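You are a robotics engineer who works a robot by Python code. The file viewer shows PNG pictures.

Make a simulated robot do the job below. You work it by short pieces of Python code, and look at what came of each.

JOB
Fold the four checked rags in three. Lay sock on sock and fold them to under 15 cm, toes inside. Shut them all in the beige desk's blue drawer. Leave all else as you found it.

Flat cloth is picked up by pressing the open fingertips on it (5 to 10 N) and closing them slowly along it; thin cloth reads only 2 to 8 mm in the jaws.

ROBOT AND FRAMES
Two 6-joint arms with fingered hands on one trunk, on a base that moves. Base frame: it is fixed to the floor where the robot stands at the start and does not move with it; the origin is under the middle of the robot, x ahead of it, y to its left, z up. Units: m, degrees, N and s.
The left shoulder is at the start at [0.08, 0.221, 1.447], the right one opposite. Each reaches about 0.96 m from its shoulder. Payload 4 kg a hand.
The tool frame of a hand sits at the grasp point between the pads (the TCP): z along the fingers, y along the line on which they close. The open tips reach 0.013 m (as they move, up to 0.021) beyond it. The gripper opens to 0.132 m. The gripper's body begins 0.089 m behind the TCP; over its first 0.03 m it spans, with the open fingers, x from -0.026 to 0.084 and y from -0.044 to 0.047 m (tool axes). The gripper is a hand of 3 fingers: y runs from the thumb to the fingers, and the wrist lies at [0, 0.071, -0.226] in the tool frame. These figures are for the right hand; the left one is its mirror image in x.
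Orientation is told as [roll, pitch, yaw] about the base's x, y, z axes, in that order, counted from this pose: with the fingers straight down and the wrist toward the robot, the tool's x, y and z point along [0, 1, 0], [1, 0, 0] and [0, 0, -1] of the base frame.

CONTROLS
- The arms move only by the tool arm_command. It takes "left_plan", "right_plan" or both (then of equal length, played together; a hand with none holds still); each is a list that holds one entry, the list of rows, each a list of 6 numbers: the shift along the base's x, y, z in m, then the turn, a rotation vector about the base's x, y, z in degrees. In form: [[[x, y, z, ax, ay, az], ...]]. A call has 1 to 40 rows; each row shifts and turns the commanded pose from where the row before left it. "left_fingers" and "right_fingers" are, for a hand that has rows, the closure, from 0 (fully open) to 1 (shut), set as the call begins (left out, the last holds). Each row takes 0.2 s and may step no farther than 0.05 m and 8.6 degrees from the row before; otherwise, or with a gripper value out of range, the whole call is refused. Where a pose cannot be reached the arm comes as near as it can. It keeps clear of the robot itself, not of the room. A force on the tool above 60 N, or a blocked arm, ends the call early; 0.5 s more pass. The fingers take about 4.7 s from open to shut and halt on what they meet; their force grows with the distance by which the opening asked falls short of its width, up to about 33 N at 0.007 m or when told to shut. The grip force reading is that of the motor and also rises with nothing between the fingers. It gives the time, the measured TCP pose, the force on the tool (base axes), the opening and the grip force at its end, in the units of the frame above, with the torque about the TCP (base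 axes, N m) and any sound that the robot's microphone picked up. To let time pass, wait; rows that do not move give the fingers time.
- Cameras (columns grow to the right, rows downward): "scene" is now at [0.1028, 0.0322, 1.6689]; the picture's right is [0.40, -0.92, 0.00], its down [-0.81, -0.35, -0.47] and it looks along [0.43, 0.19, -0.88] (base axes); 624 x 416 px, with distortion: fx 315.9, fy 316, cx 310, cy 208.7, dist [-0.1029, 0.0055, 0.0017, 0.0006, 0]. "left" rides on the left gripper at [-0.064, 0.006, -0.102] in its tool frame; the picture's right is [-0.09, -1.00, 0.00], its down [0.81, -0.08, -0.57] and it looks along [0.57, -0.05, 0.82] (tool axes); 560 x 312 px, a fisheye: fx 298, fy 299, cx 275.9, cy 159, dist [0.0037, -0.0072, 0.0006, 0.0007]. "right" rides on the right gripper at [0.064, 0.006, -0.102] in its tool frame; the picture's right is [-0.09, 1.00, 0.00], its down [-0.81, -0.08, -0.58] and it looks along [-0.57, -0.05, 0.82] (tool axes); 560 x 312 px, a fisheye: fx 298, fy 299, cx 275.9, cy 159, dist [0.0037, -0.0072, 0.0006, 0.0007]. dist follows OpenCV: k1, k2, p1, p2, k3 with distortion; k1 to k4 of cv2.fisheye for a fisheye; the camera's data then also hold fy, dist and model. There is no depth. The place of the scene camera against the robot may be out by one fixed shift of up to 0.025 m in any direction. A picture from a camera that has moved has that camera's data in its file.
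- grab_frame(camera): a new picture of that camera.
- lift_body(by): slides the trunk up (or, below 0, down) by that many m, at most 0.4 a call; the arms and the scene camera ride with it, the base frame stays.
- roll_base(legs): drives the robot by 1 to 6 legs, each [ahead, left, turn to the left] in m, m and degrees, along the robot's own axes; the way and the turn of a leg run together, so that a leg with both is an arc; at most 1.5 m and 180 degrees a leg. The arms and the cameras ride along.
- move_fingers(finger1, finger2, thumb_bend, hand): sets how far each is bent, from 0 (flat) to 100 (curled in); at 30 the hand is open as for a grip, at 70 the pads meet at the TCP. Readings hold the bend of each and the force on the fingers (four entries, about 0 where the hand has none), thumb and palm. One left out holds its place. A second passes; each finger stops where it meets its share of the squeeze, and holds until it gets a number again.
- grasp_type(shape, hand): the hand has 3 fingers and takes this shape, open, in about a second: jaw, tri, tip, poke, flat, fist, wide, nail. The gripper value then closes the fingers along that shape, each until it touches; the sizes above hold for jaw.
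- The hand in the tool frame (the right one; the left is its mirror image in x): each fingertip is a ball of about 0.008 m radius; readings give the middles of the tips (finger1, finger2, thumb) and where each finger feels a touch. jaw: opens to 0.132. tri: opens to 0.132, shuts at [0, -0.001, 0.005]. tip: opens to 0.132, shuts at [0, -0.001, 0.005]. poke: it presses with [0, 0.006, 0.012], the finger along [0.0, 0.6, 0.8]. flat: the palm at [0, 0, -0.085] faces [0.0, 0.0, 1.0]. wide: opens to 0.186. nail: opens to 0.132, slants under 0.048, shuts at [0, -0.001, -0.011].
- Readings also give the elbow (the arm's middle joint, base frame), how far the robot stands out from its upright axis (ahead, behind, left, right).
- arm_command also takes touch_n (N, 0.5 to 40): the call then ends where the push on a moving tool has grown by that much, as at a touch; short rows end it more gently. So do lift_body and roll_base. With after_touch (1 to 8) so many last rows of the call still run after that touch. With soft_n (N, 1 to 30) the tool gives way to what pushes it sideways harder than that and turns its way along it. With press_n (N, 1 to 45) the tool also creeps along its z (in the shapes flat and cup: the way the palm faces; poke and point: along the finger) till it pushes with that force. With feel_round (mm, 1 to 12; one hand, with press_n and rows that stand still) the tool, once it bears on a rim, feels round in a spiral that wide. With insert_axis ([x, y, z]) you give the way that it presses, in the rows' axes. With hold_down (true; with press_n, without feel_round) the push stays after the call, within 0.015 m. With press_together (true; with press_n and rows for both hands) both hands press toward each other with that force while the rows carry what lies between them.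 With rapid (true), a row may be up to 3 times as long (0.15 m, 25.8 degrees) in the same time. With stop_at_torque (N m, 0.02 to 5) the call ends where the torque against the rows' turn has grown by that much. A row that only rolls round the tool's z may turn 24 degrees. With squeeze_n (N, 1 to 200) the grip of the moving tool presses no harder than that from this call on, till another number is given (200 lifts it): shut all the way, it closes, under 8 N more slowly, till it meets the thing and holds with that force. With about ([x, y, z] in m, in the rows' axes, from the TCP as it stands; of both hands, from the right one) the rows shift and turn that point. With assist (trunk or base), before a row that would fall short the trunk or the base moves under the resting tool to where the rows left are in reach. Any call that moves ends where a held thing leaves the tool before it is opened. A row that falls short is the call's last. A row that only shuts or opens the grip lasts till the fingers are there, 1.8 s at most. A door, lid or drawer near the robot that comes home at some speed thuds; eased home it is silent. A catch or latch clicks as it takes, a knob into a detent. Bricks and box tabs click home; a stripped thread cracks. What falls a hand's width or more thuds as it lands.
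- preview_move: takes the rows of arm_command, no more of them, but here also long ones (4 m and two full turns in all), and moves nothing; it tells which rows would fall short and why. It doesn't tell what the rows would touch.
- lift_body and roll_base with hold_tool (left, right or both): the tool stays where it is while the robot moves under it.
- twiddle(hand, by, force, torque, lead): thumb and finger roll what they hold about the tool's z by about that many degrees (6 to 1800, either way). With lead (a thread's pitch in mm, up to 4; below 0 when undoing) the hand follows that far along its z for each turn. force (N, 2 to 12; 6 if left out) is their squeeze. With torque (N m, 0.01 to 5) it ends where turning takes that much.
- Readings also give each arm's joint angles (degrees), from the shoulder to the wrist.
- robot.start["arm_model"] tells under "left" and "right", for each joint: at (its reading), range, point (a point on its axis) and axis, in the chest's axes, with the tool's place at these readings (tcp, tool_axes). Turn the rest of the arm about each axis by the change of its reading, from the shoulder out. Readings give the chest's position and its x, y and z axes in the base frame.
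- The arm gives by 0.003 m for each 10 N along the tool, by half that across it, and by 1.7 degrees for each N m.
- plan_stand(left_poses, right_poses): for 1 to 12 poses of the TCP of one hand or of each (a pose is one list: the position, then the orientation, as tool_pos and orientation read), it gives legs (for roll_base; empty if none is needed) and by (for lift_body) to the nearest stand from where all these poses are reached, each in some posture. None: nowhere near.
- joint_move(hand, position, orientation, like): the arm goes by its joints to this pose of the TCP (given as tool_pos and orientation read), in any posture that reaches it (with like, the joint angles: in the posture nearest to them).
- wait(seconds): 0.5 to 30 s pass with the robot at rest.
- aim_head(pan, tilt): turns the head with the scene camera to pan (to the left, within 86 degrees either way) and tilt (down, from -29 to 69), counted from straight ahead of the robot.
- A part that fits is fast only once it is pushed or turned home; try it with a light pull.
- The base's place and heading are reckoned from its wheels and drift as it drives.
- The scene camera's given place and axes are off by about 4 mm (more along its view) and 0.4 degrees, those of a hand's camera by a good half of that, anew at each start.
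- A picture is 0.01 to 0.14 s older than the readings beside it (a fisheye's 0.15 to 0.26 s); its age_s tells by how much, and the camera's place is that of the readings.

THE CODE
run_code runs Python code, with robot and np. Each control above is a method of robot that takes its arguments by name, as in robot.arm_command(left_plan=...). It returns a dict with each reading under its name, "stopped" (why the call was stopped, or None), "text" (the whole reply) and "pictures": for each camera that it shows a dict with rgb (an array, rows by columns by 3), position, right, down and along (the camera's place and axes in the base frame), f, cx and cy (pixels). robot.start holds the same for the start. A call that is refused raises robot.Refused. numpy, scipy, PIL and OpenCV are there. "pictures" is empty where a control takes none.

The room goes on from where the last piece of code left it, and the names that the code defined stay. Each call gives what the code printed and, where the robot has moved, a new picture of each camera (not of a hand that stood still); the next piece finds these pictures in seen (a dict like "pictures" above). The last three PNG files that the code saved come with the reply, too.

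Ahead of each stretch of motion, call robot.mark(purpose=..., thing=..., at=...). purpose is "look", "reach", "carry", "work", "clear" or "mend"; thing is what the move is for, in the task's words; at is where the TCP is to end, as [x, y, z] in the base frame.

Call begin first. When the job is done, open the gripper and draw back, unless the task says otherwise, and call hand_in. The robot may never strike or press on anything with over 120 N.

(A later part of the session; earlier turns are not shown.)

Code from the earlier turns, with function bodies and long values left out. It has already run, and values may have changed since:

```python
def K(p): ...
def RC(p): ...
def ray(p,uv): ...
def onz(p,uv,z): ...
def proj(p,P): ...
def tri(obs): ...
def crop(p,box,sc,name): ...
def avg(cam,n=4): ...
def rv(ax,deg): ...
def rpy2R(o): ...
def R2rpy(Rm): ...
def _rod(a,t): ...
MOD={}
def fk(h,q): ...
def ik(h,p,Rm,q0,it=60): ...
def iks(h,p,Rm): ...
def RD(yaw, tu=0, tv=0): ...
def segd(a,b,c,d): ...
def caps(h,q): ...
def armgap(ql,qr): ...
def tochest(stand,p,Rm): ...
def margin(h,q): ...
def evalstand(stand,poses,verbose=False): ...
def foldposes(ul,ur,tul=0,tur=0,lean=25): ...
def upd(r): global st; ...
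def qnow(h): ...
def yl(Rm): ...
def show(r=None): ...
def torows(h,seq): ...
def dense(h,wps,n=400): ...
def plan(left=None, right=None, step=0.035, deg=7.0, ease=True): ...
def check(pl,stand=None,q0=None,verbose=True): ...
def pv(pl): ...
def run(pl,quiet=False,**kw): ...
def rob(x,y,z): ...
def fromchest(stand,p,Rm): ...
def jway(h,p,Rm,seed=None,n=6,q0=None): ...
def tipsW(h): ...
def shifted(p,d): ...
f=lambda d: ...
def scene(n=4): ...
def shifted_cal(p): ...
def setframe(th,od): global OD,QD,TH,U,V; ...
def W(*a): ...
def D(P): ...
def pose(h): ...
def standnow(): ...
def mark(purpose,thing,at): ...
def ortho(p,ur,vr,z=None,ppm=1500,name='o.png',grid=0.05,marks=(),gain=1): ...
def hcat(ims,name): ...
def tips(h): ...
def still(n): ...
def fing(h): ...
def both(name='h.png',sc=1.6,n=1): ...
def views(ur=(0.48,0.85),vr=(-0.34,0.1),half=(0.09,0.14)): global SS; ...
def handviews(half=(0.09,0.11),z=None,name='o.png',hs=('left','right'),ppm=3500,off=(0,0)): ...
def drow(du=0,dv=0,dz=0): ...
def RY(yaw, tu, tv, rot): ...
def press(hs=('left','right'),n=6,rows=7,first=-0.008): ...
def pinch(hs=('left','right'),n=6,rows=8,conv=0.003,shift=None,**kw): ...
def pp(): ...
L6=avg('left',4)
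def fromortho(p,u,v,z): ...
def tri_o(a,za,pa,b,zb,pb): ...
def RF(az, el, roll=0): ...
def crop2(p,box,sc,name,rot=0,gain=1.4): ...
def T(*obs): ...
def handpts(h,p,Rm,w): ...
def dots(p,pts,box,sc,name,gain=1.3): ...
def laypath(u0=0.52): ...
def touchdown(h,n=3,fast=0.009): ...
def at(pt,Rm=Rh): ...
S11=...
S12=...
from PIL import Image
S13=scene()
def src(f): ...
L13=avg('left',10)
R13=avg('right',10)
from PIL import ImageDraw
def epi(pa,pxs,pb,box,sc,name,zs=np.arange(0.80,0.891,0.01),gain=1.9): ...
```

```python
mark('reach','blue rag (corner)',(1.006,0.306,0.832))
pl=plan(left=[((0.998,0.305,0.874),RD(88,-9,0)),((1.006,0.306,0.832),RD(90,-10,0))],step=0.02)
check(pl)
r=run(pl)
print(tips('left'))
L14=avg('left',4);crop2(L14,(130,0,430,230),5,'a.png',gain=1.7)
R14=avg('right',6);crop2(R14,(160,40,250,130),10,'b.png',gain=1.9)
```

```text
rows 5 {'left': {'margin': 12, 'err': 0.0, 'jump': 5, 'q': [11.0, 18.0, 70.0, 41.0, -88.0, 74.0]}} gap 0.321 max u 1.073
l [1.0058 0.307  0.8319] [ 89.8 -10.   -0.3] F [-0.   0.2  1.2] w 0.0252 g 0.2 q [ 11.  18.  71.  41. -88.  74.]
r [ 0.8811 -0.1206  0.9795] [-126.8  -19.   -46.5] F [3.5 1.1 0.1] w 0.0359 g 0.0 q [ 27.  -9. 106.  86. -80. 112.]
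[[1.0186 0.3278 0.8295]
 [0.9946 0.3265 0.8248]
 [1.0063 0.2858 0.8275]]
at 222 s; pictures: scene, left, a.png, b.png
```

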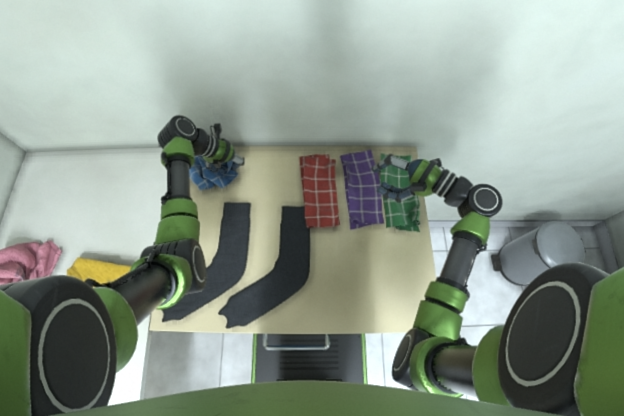

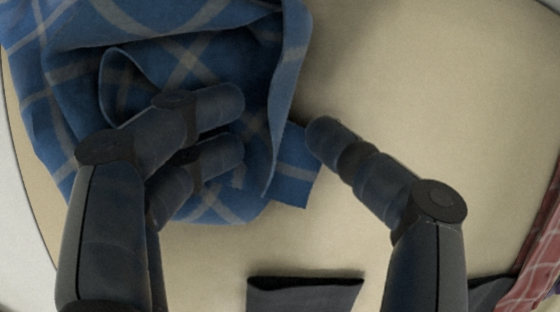

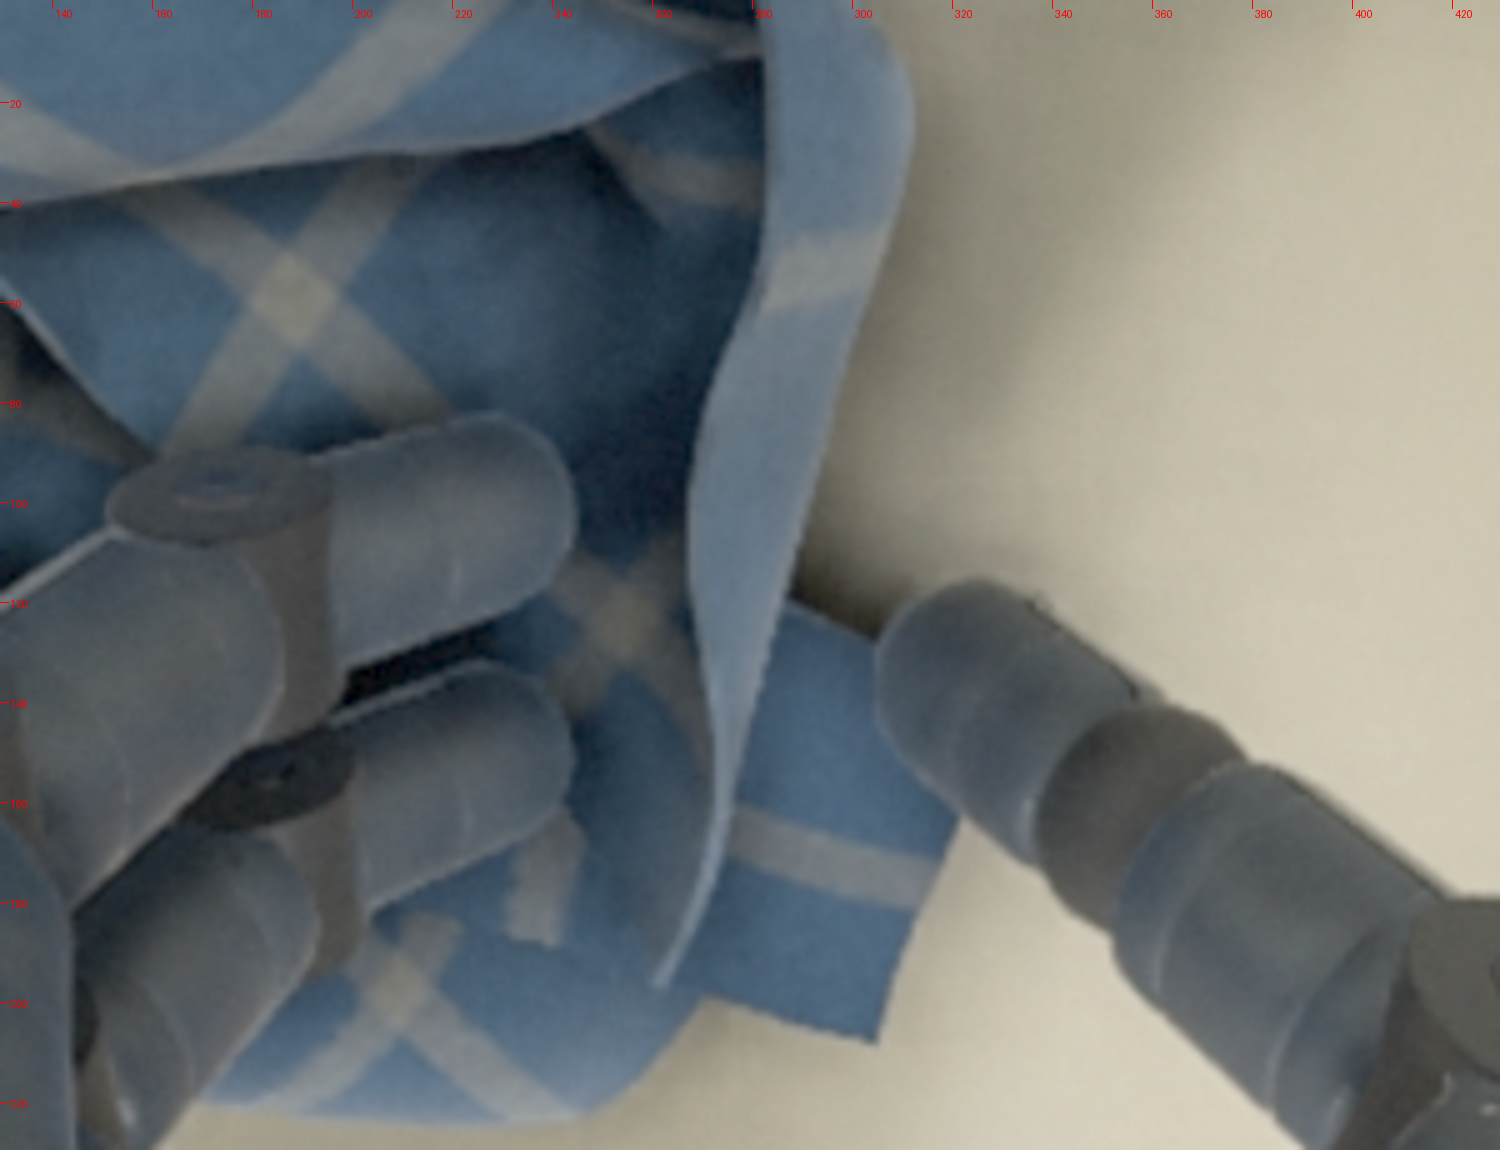

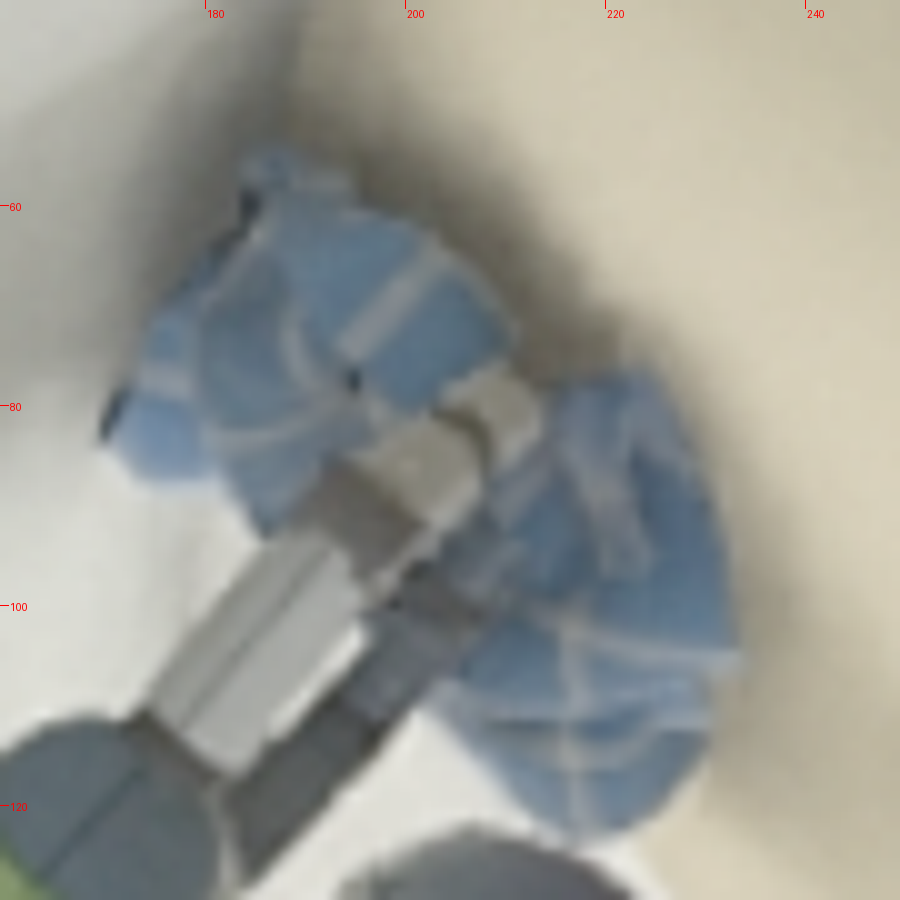

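```python
r=upd(robot.arm_command(left_plan=[still(6)],left_fingers=1,squeeze_n=14));show(r)
L15=avg('left',2);crop2(L15,(130,0,430,230),4,'a.png',gain=1.7)
pl=plan(left=[((0.995,0.30,0.92),RD(90,-12,0)),((0.965,0.24,1.09),RD(94,-20,10)),((0.93,0.15,1.24),RD(100,-30,20))],
        right=[((0.876,-0.13,0.99),RF(63,34,15)),((0.868,-0.145,1.01),RF(59,24,8)),((0.86,-0.16,1.03),RF(55,15))])
check(pl);print(pv(pl)['text'][:300] if isinstance(pv(pl),dict) else '')
```

```text
Traceback (most recent call last):
  File "code89", line 1, in <module>
    r=upd(robot.arm_command(left_plan=[still(6)],left_fingers=1,squeeze_n=14));show(r)
          ~~~~~~~~~~~~~~~~~^^^^^^^^^^^^^^^^^^^^^^^^^^^^^^^^^^^^^^^^^^^^^^^^^^
Refused: [0, 0, 0, 0, 0, 0] is not a number from -1.5 to 1.5
at 222 s; pictures: none, as the robot has not moved
```

```python
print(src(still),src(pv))
r=upd(robot.arm_command(left_plan=still(6),left_fingers=1,squeeze_n=14));show(r)
L15=avg('left',2);crop2(L15,(130,0,430,230),4,'a.png',gain=1.7)
pl=plan(left=[((0.995,0.30,0.92),RD(90,-12,0)),((0.965,0.24,1.09),RD(94,-20,10)),((0.93,0.15,1.24),RD(100,-30,20))],
        right=[((0.876,-0.13,0.99),RF(63,34,15)),((0.868,-0.145,1.01),RF(59,24,8)),((0.86,-0.16,1.03),RF(55,15))])
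check(pl);pv(pl)
```

```text
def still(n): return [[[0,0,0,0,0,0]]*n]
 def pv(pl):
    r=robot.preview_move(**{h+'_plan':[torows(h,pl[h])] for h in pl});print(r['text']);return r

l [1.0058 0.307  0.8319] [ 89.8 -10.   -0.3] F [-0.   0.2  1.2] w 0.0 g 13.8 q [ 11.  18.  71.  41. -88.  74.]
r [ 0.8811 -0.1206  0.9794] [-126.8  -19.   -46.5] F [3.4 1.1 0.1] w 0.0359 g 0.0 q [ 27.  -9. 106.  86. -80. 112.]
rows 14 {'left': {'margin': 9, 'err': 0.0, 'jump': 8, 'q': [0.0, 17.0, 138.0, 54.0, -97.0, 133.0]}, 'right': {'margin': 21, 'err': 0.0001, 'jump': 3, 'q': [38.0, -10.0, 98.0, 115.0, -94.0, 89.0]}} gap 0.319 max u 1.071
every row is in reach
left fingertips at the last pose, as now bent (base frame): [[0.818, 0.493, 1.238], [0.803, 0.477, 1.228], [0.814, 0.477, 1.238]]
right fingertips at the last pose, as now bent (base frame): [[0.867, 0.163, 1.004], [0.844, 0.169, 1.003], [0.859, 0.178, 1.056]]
at 225 s; pictures: scene, left, a.png
```

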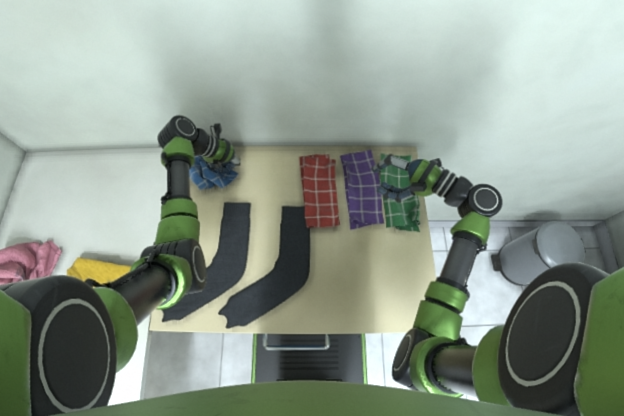

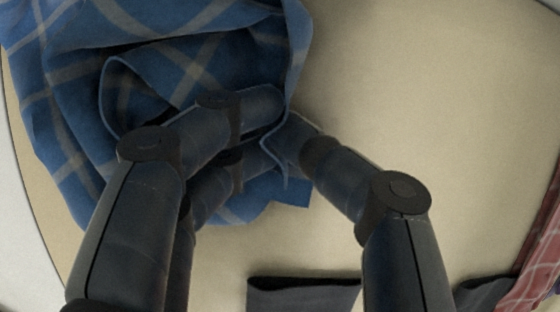

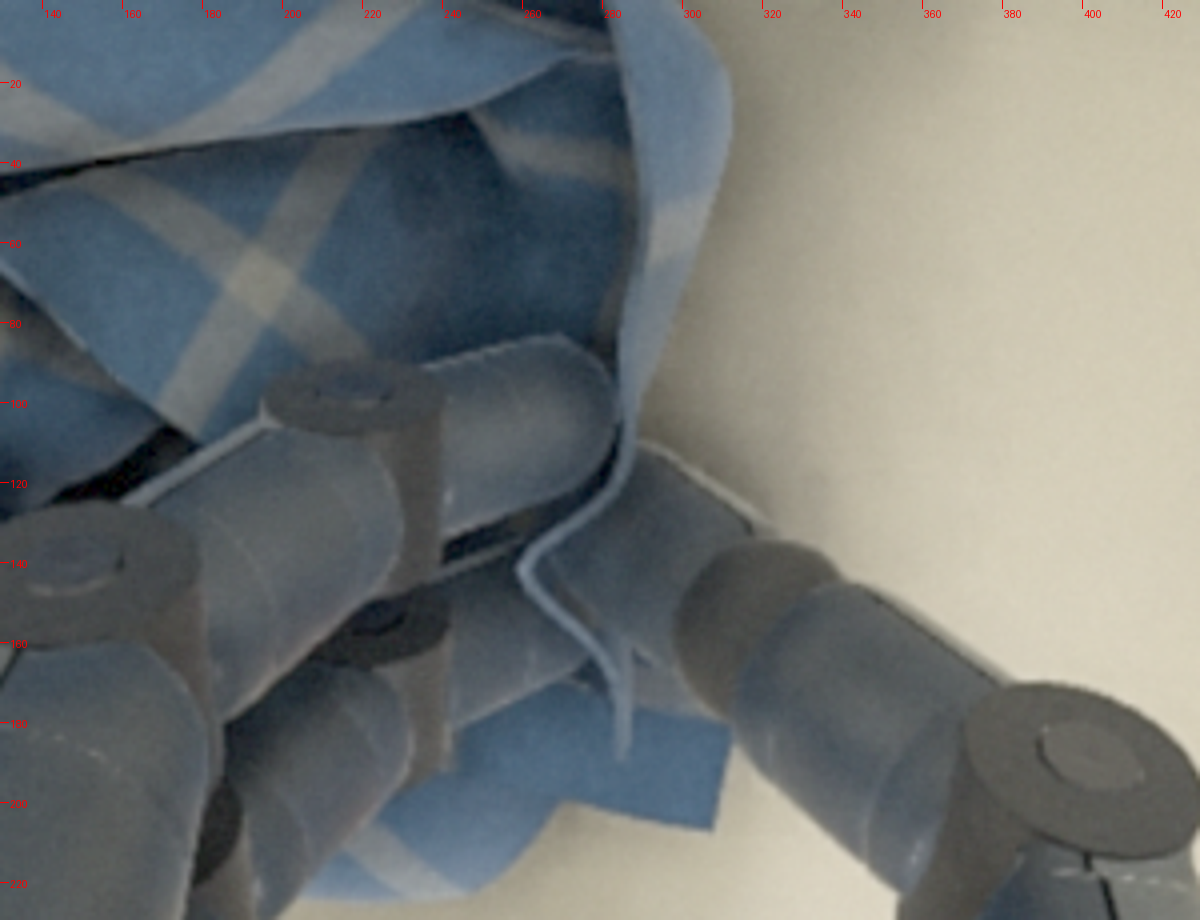

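```python
mark('carry','blue rag (lift by its corner)',(0.93,0.15,1.24))
pl=plan(left=[((1.0,0.30,0.93),RD(90,-12,0)),((0.975,0.26,1.11),RD(94,-20,10)),((0.93,0.15,1.24),RD(100,-30,20))],
        right=[((0.876,-0.13,0.99),RF(63,34,15)),((0.868,-0.145,1.01),RF(59,24,8)),((0.86,-0.16,1.03),RF(55,15))],step=0.03)
check(pl)
r=run(pl)
S16=scene();R16=avg('right',4);L16=avg('left',3)
crop2(S16,(200,60,400,260),5,'a.png',gain=1.4)
crop2(R16,(0,0,560,312),3,'b.png',gain=1.5)
```

```text
rows 17 {'left': {'margin': 8, 'err': 0.0, 'jump': 6, 'q': [0.0, 17.0, 138.0, 54.0, -97.0, 133.0]}, 'right': {'margin': 21, 'err': 0.0002, 'jump': 3, 'q': [38.0, -10.0, 98.0, 115.0, -94.0, 89.0]}} gap 0.319 max u 1.072
l [0.9305 0.1499 1.2407] [100.3 -30.2  19.9] F [-0.5 -0.   1.2] w 0.0 g 14.5 q [ -0.  17. 139.  53. -97. 134.]
r [ 0.8598 -0.1603  1.0299] [-100.1  -33.3  -72.1] F [ 3.7  0.9 -0.4] w 0.0359 g 0.0 q [ 38. -10.  98. 115. -95.  90.]
at 235 s; pictures: scene, right, left, a.png, b.png
```

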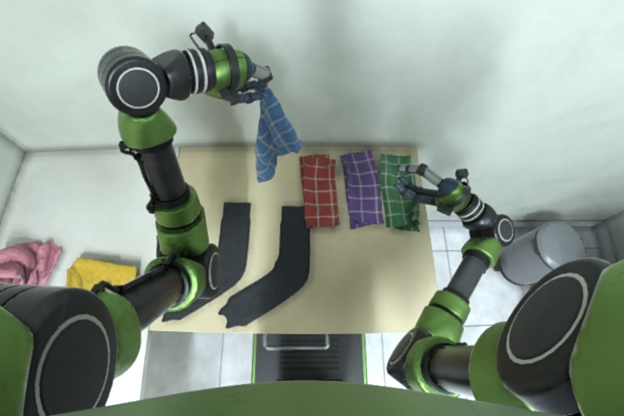

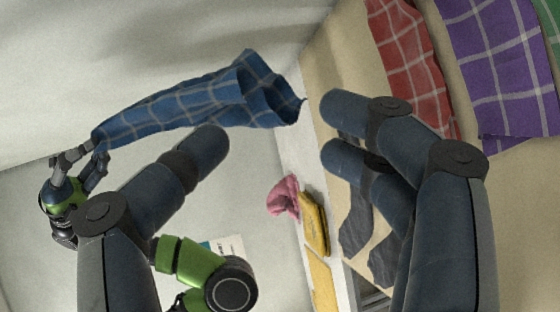

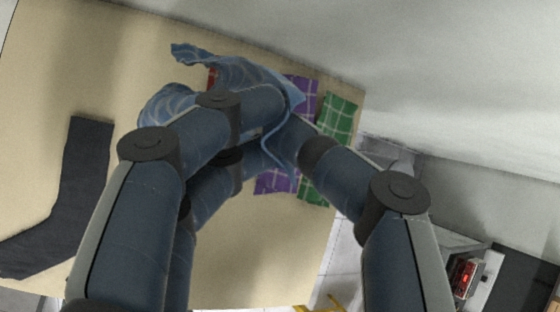

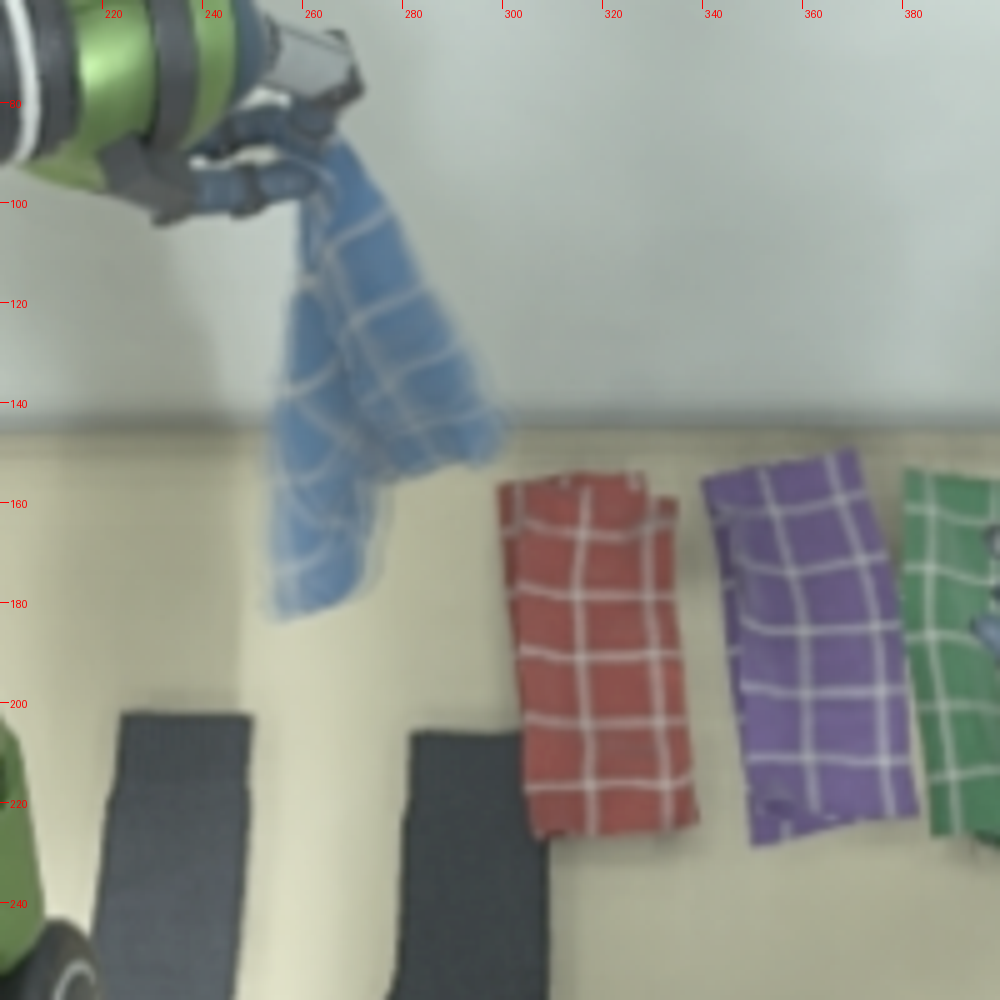

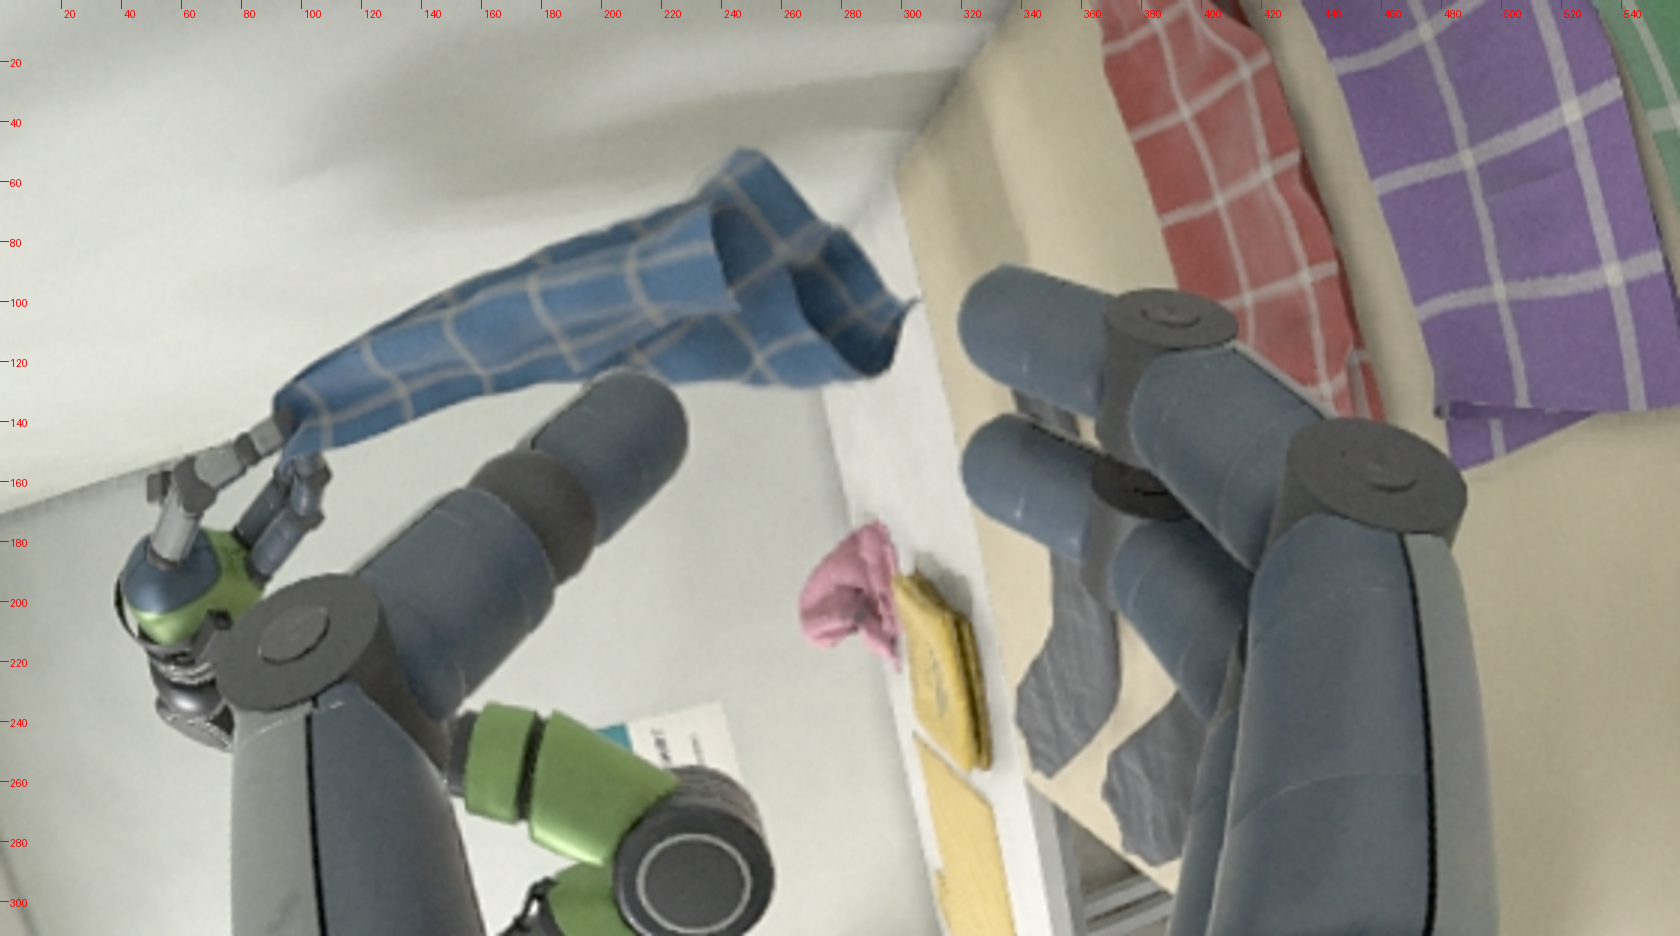

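```python
S16=scene(6);R16=avg('right',6);L16=avg('left',4)
crop2(S16,(230,70,330,200),8,'a.png',gain=1.5)
crop2(R16,(70,30,330,170),6,'b.png',gain=1.7)
crop2(L16,(120,20,340,200),6,'c.png',gain=1.6)
```

```text
at 235 s; pictures: a.png, b.png, c.png
```

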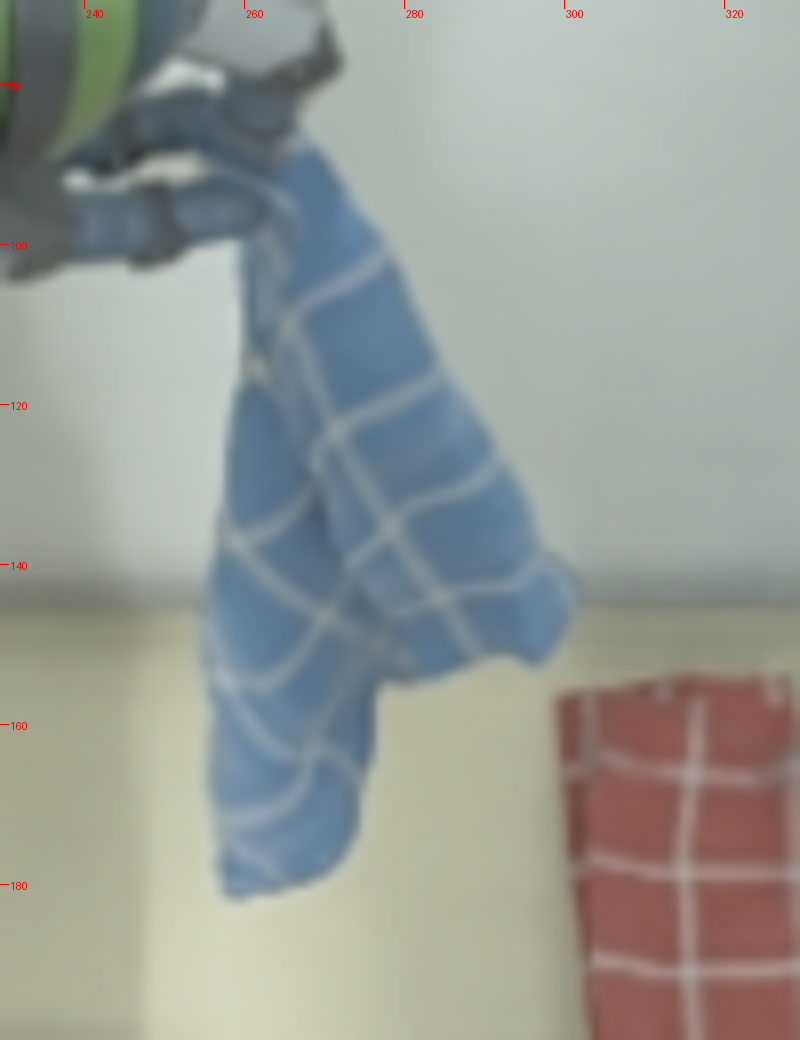

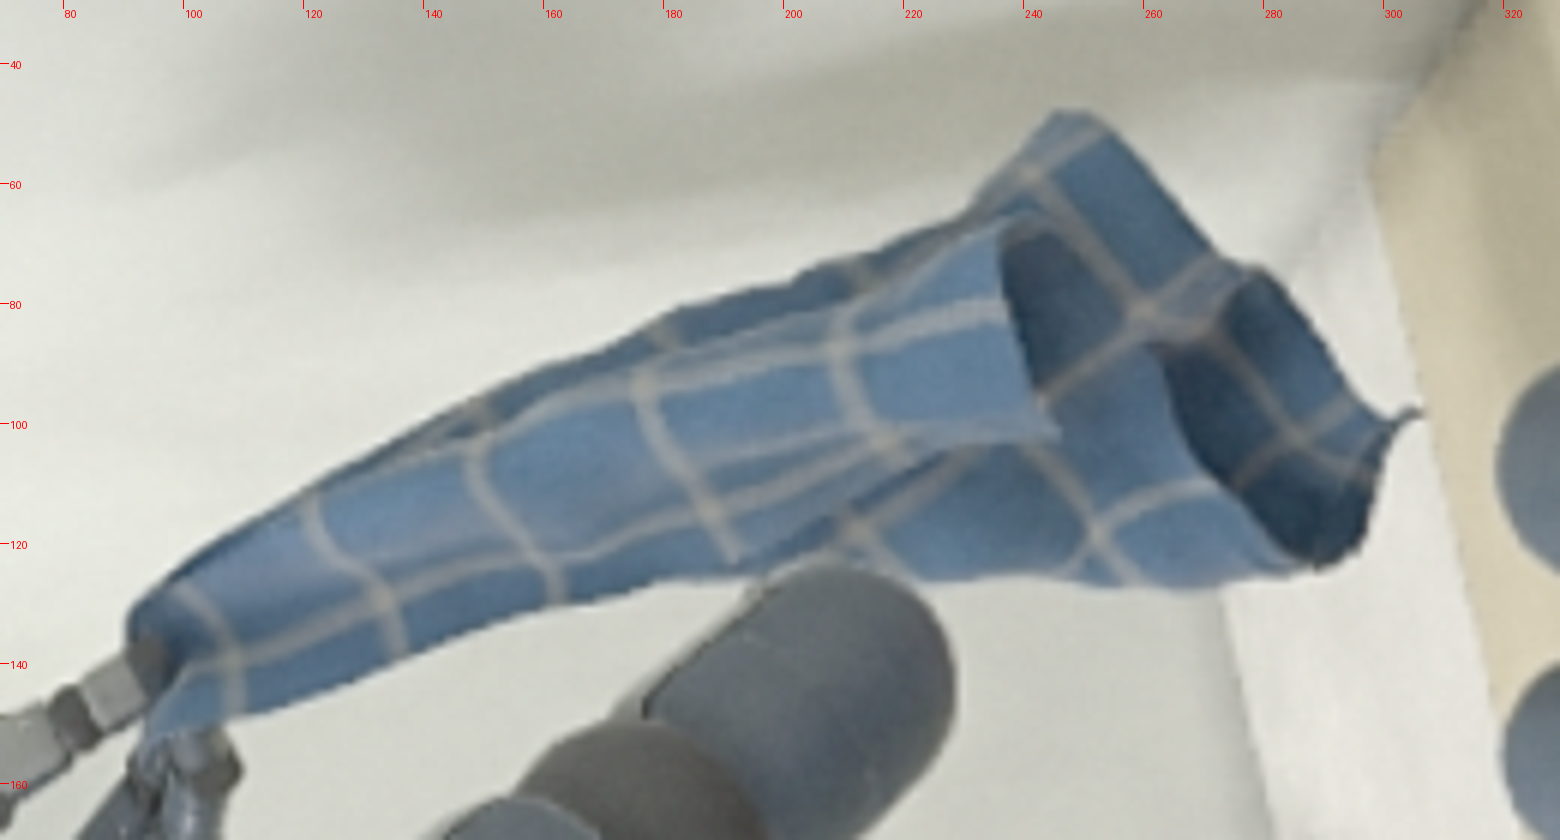

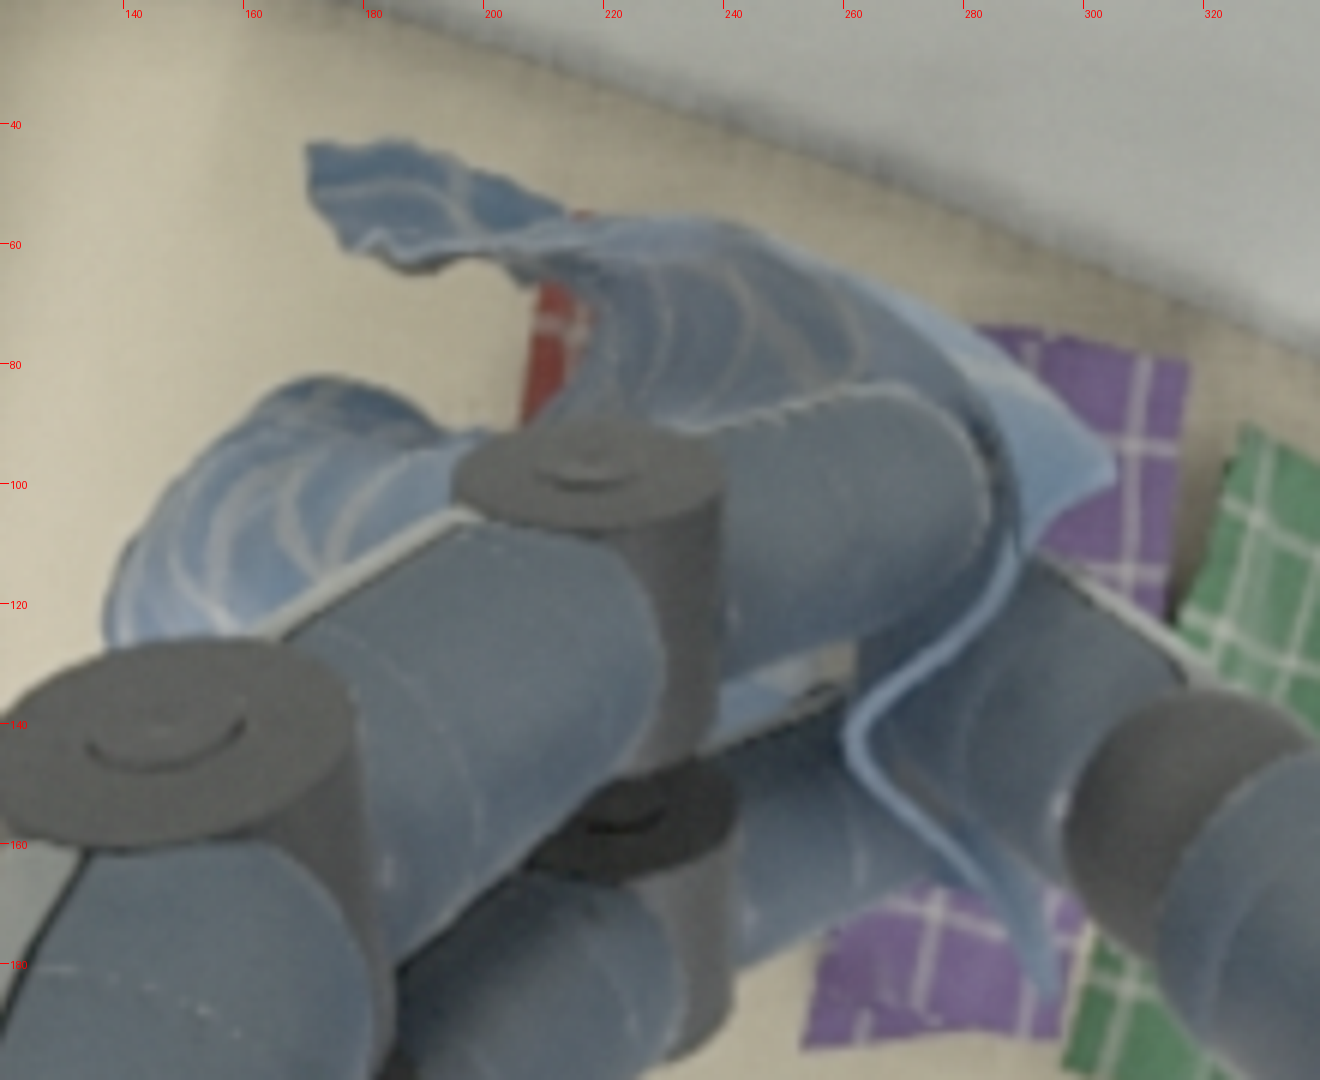

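```python
print(D(L16['position']),D(R16['position']))
for a in [(171,44),(171,52),(177,60),(188,65),(184,43),(196,47)]:
    for b in [(244,48),(250,49),(231,65),(241,58),(272,72)]:
        X,e=T((L16,a),(R16,b))
        if max(e)<0.004: print(a,b,X,e,proj(S16,W(*X)).round(0))
print('short corner',T((R16,(245,102)),(S16,(277,154))),T((R16,(245,102)),(S16,(281,153))))
print('fold',T((R16,(236,68)),(S16,(297,152))),T((R16,(240,66)),(S16,(301,143))))
print('bottom',T((R16,(306,98)),(S16,(258,181))))
epi(R16,[(244,48),(250,49),(231,65),(241,58),(272,72),(260,82)],L16,(130,20,260,120),11,'a.png',zs=np.arange(0.90,1.05,0.01))
```

```text
[0.9321 0.2075 1.3477] [ 0.8554 -0.2781  1.0503]
(171, 44) (231, 65) [1.0104 0.1844 1.0131] [0.0017, 0.0017] [[258. 128.]]
(171, 44) (241, 58) [1.0165 0.1825 0.9947] [0.0036, 0.0036] [[260. 130.]]
(184, 43) (250, 49) [1.0244 0.1665 0.9798] [0.0025, 0.0025] [[267. 131.]]
(184, 43) (231, 65) [1.0107 0.172  1.0151] [0.0027, 0.0027] [[263. 127.]]
(184, 43) (241, 58) [1.0167 0.1695 0.9972] [0.0011, 0.0011] [[265. 130.]]
(196, 47) (244, 48) [1.0216 0.1518 0.9907] [0.003, 0.003] [[272. 130.]]
(196, 47) (250, 49) [1.0209 0.1515 0.9826] [0.0003, 0.0003] [[272. 132.]]
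(196, 47) (241, 58) [1.0136 0.1552 0.9994] [0.003, 0.003] [[270. 130.]]
short corner (array([0.9357, 0.1337, 1.0081]), [0.0017, 0.0017]) (array([0.9352, 0.1238, 1.01  ]), [0.0001, 0.0001])
fold (array([0.9577, 0.0811, 1.0081]), [0.016, 0.016]) (array([0.9683, 0.0737, 1.0099]), [0.0032, 0.0032])
bottom (array([0.9289, 0.1976, 0.8964]), [0.0093, 0.0093])
at 235 s; pictures: a.png
```

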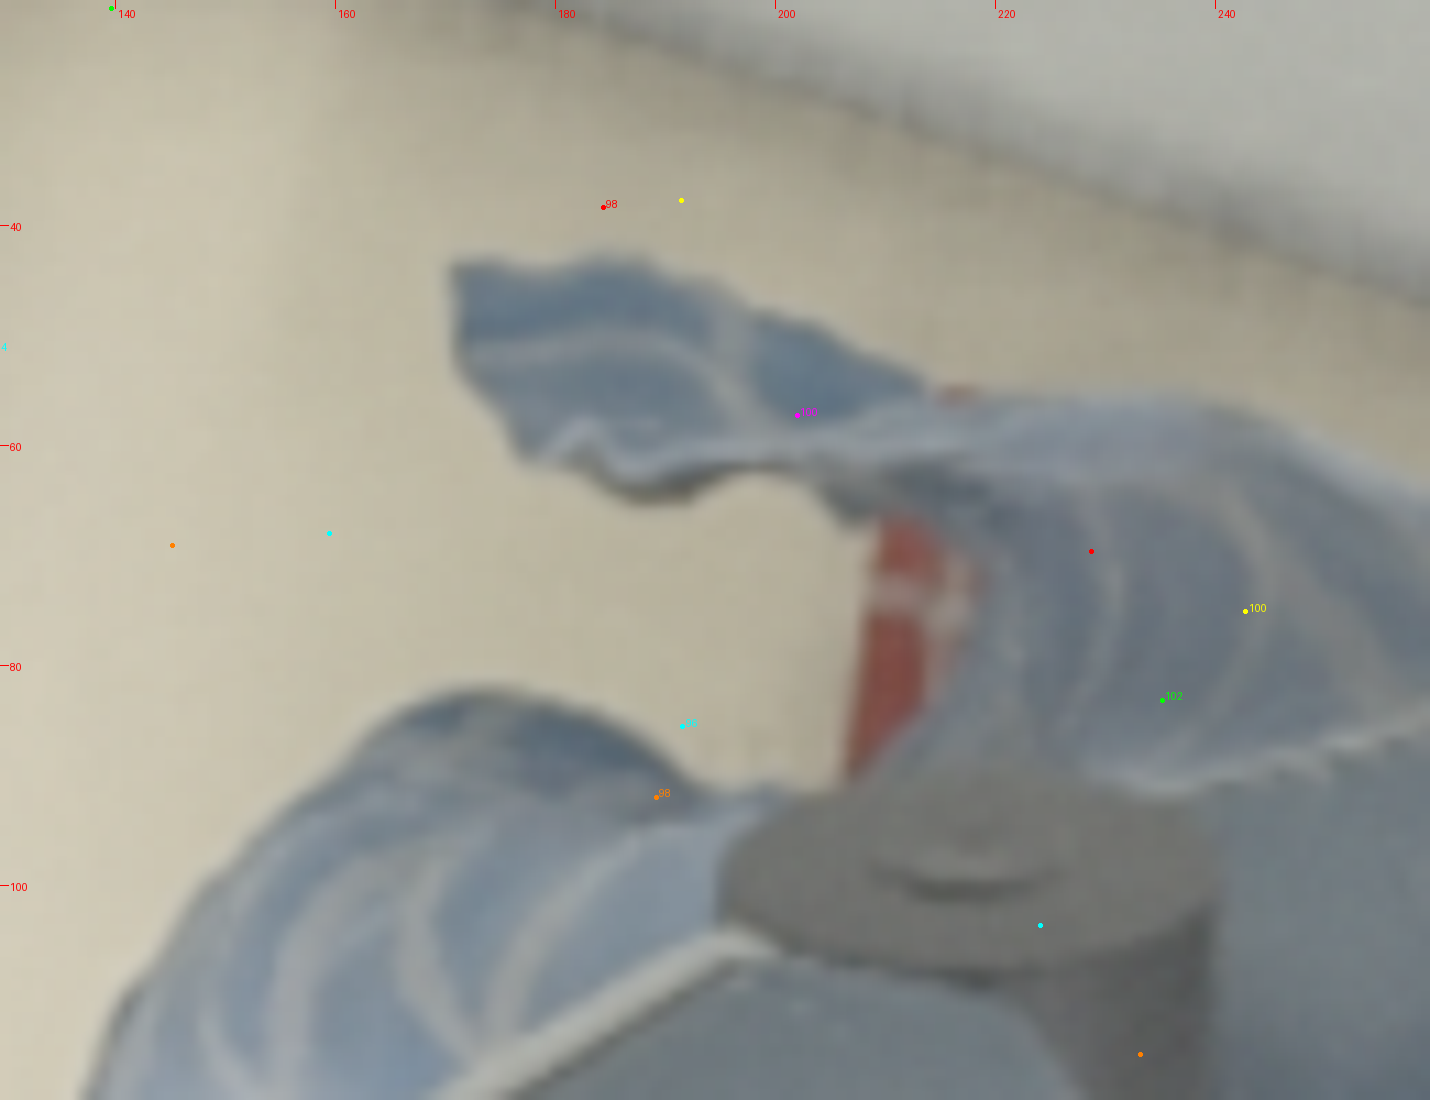

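```python
print(MOD['left']['rng'],MOD['right']['rng'])
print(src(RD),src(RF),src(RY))
stand=standnow()
for pos in [(0.93,0.15,1.22),(0.9,0.2,1.2)]:
  print(pos)
  for tu,tv in [(-30,20),(-30,0),(-45,0),(-45,20),(-45,40),(-60,20),(-60,40),(-20,50),(0,50)]:
    q=qnow('left');out=[]
    for yaw in range(100,-121,-20):
        q,e=ik('left',*tochest(stand,np.array(pos),RD(yaw,tu,tv)),q)
        out.append('%3d'%margin('left',q) if e<1e-3 else '  x')
    print((tu,tv),' '.join(out),q.round())
```

```text
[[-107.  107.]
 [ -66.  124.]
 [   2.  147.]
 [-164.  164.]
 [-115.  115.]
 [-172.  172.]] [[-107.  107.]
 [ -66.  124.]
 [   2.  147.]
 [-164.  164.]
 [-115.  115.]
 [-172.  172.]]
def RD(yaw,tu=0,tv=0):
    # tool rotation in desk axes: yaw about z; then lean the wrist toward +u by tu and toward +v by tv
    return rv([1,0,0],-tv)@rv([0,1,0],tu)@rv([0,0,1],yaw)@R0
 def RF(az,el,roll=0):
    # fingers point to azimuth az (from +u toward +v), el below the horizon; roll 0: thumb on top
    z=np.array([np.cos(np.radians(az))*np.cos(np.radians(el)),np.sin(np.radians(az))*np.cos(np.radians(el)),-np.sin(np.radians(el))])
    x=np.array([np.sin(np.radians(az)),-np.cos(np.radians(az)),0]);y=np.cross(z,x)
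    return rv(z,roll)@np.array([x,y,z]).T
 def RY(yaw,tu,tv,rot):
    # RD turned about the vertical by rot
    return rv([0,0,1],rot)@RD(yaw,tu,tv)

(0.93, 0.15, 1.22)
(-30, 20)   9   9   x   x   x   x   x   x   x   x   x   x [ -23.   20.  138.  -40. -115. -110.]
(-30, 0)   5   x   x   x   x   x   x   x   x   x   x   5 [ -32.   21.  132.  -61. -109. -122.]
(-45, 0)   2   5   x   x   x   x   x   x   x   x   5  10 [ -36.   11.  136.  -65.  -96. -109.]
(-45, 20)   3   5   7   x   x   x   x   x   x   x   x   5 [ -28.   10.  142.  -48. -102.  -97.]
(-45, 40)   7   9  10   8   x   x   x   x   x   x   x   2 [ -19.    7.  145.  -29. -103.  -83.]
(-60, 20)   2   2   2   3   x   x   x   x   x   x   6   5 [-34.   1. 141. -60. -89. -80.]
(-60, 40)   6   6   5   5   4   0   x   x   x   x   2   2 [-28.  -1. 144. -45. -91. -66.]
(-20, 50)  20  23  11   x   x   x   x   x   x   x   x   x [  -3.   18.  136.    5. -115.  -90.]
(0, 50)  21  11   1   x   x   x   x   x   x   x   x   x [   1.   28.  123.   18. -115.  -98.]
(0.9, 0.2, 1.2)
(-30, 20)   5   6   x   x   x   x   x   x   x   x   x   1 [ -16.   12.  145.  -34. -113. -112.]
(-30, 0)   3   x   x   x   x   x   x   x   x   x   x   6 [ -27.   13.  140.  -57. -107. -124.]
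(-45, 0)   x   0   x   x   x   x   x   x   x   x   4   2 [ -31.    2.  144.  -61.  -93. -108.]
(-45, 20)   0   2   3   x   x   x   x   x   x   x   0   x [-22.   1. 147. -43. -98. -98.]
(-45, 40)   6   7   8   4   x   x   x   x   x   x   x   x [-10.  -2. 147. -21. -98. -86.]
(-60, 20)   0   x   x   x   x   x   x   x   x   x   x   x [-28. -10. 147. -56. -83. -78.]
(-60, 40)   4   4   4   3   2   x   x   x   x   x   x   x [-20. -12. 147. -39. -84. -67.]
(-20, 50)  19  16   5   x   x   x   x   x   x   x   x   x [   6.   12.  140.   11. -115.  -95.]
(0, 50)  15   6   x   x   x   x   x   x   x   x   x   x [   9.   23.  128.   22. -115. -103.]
at 235 s; pictures: none, as the robot has not moved
```

```python
print([k for k in robot.start.keys()])
t=robot.start['text']; i=t.find('trunk'); print(t[:2500])
for dz in (0.1,0.2,0.3):
  stand=list(standnow());stand[3]+=dz
  for pos in [(0.93,0.12,1.2)]:
    print(dz,pos)
    for tu,tv in [(-30,20),(-30,0),(-45,0),(-45,20),(-45,40),(-30,40)]:
        q,e=ik('left',*tochest(stand,np.array(pos),RD(100,tu,tv)),qnow('left'));out=[]
        for yaw in range(100,-121,-20):
            q,e=ik('left',*tochest(stand,np.array(pos),RD(yaw,tu,tv)),q)
            out.append('%3d'%margin('left',q) if e<1e-3 else '  x')
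        print((tu,tv),' '.join(out),q.round())
```

```text
['stopped', 'text', 'clock', 'left_tool_pos', 'left_orientation', 'left_wrist_force', 'left_moment', 'left_grip_width', 'left_finger_force', 'left_shape', 'left_bend', 'left_finger forces', 'left_fingertips', 'left_joint angles', 'left_elbow', 'right_tool_pos', 'right_orientation', 'right_wrist_force', 'right_moment', 'right_grip_width', 'right_finger_force', 'right_shape', 'right_bend', 'right_finger forces', 'right_fingertips', 'right_joint angles', 'right_elbow', 'trunk travel left (down, up)', 'robot x, y, heading', 'stands out', 'chest position', 'chest axes', 'head pan, tilt', 'pictures', 'arm_model']
clock: 0.0
left_tool_pos: [0.2365, 0.3413, 0.7563]
left_orientation: [0.0, -0.2, 0.0]
left_wrist_force: [0.0, 0.0, 0.0]
left_moment: [0.0, 0.0, 0.0]
left_grip_width: 0.1319
left_finger_force: 0.1
left_shape: jaw
left_bend: [30.0, 30.0, 30.0]
left_finger forces: [0.0, 0.1, 0.0, 0.1, 0.0, 0.0]
left_fingertips: [[-0.012, 0.0743, 0.0054], [0.0116, 0.074, 0.0055], [0.0001, -0.0744, 0.0044]]
left_joint angles: [28.0, -17.4, 0.0, 97.6, -19.4, -115.2, -30.8]
left_elbow: [0.013, 0.185, 1.078]
right_tool_pos: [0.3365, 0.0457, 0.778]
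right_orientation: [0.0, 0.0, 0.0]
right_wrist_force: [0.0, 0.0, 0.0]
right_moment: [0.0, 0.0, 0.0]
right_grip_width: 0.1319
right_finger_force: 0.0
right_shape: jaw
right_bend: [30.0, 30.0, 30.0]
right_finger forces: [0.1, 0.0, 0.1, 0.0, 0.0, 0.0]
right_fingertips: [[0.0125, 0.0741, 0.0048], [-0.0114, 0.0744, 0.0047], [-0.0002, -0.0749, 0.0042]]
right_joint angles: [-39.2, 7.3, 0.0, 76.3, 26.4, -114.1, 43.5]
right_elbow: [0.146, -0.167, 1.08]
trunk travel left (down, up): [-0.7, 0.14]
robot x, y, heading: [-0.0012, -0.0003, 0.0]
stands out: [0.48, 0.29, 0.4, 0.32]
chest position: [0.0018, 0.001, 1.4472]
chest axes: [[1.0, 0.0, -0.0012], [0.0, 1.0, -0.0007], [0.0012, 0.0007, 1.0]]
head pan, tilt: [23.7, 61.6]
0.1 (0.93, 0.12, 1.2)
(-30, 20)  17  20  10   x   x   x   x   x   x   x   2  15 [-27.   5. 129. -39. -99. -93.]
(-30, 0)  16  12   x   x   x   x   x   x   x   x   2  14 [ -36.    8.  122.  -59. -100. -102.]
(-45, 0)  13  14  13   0   x   x   x   x   x   0  12  22 [-40.   0. 124. -67. -90. -86.]
(-45, 20)  15  15  16  11   0   x   x   x   x   1  13  16 [-33.  -3. 130. -50. -88. -77.]
(-45, 40)  20  21  21  21  11   2   x   x   0   8  13  13 [-25.  -7. 133. -32. -82. -67.]
(-30, 40)  23  25  18   6   x   x   x   x   x   x   7  14 [-17.   0. 132. -17. -93. -84.]
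0.2 (0.93, 0.12, 1.2)
(-30, 20)  29  31  20   8   x   x   x   x   x   4  16  27 [-27.  -3. 119. -38. -85. -81.]
(-30, 0)  26  27  13   1   x   x   x   x   x   x  11  23 [-36.   2. 112. -57. -91. -87.]
(-45, 0)  25  25  26  17   7   0   x   x   2   9  19  31 [-40.  -5. 112. -68. -83. -70.]
(-45, 20)  28  28  28  25  15   8   5   5   9  16  26  28 [-33.  -9. 118. -52. -77. -62.]
(-45, 40)  35  35  35  29  21  16  13  14  18  25  25  26 [-25. -13. 121. -35. -67. -56.]
(-30, 40)  37  35  23  12   4   x   x   x   3  12  24  25 [-17.  -7. 121. -18. -76. -78.]
0.3 (0.93, 0.12, 1.2)
(-30, 20)  44  42  30  20  12   6   5   6  11  19  30  41 [-27.  -6. 105. -41. -72. -70.]
(-30, 0)  40  41  28  16   7   1   x   x   3  10  20  32 [-36.  -1.  98. -58. -82. -73.]
(-45, 0)  41  40  40  33  23  16  13  12  14  19  27  37 [-40.  -6.  96. -71. -77. -54.]
(-45, 20)  45  44  43  37  30  24  22  22  24  30  38  44 [-33. -10. 102. -57. -67. -48.]
(-45, 40)  52  52  43  36  32  29  29  31  35  40  40  42 [-25. -14. 105. -41. -54. -44.]
(-30, 40)  51  38  28  19  14  11  11  14  20  29  40  40 [-17. -10. 107. -20. -60. -72.]
at 235 s; pictures: none, as the robot has not moved
```

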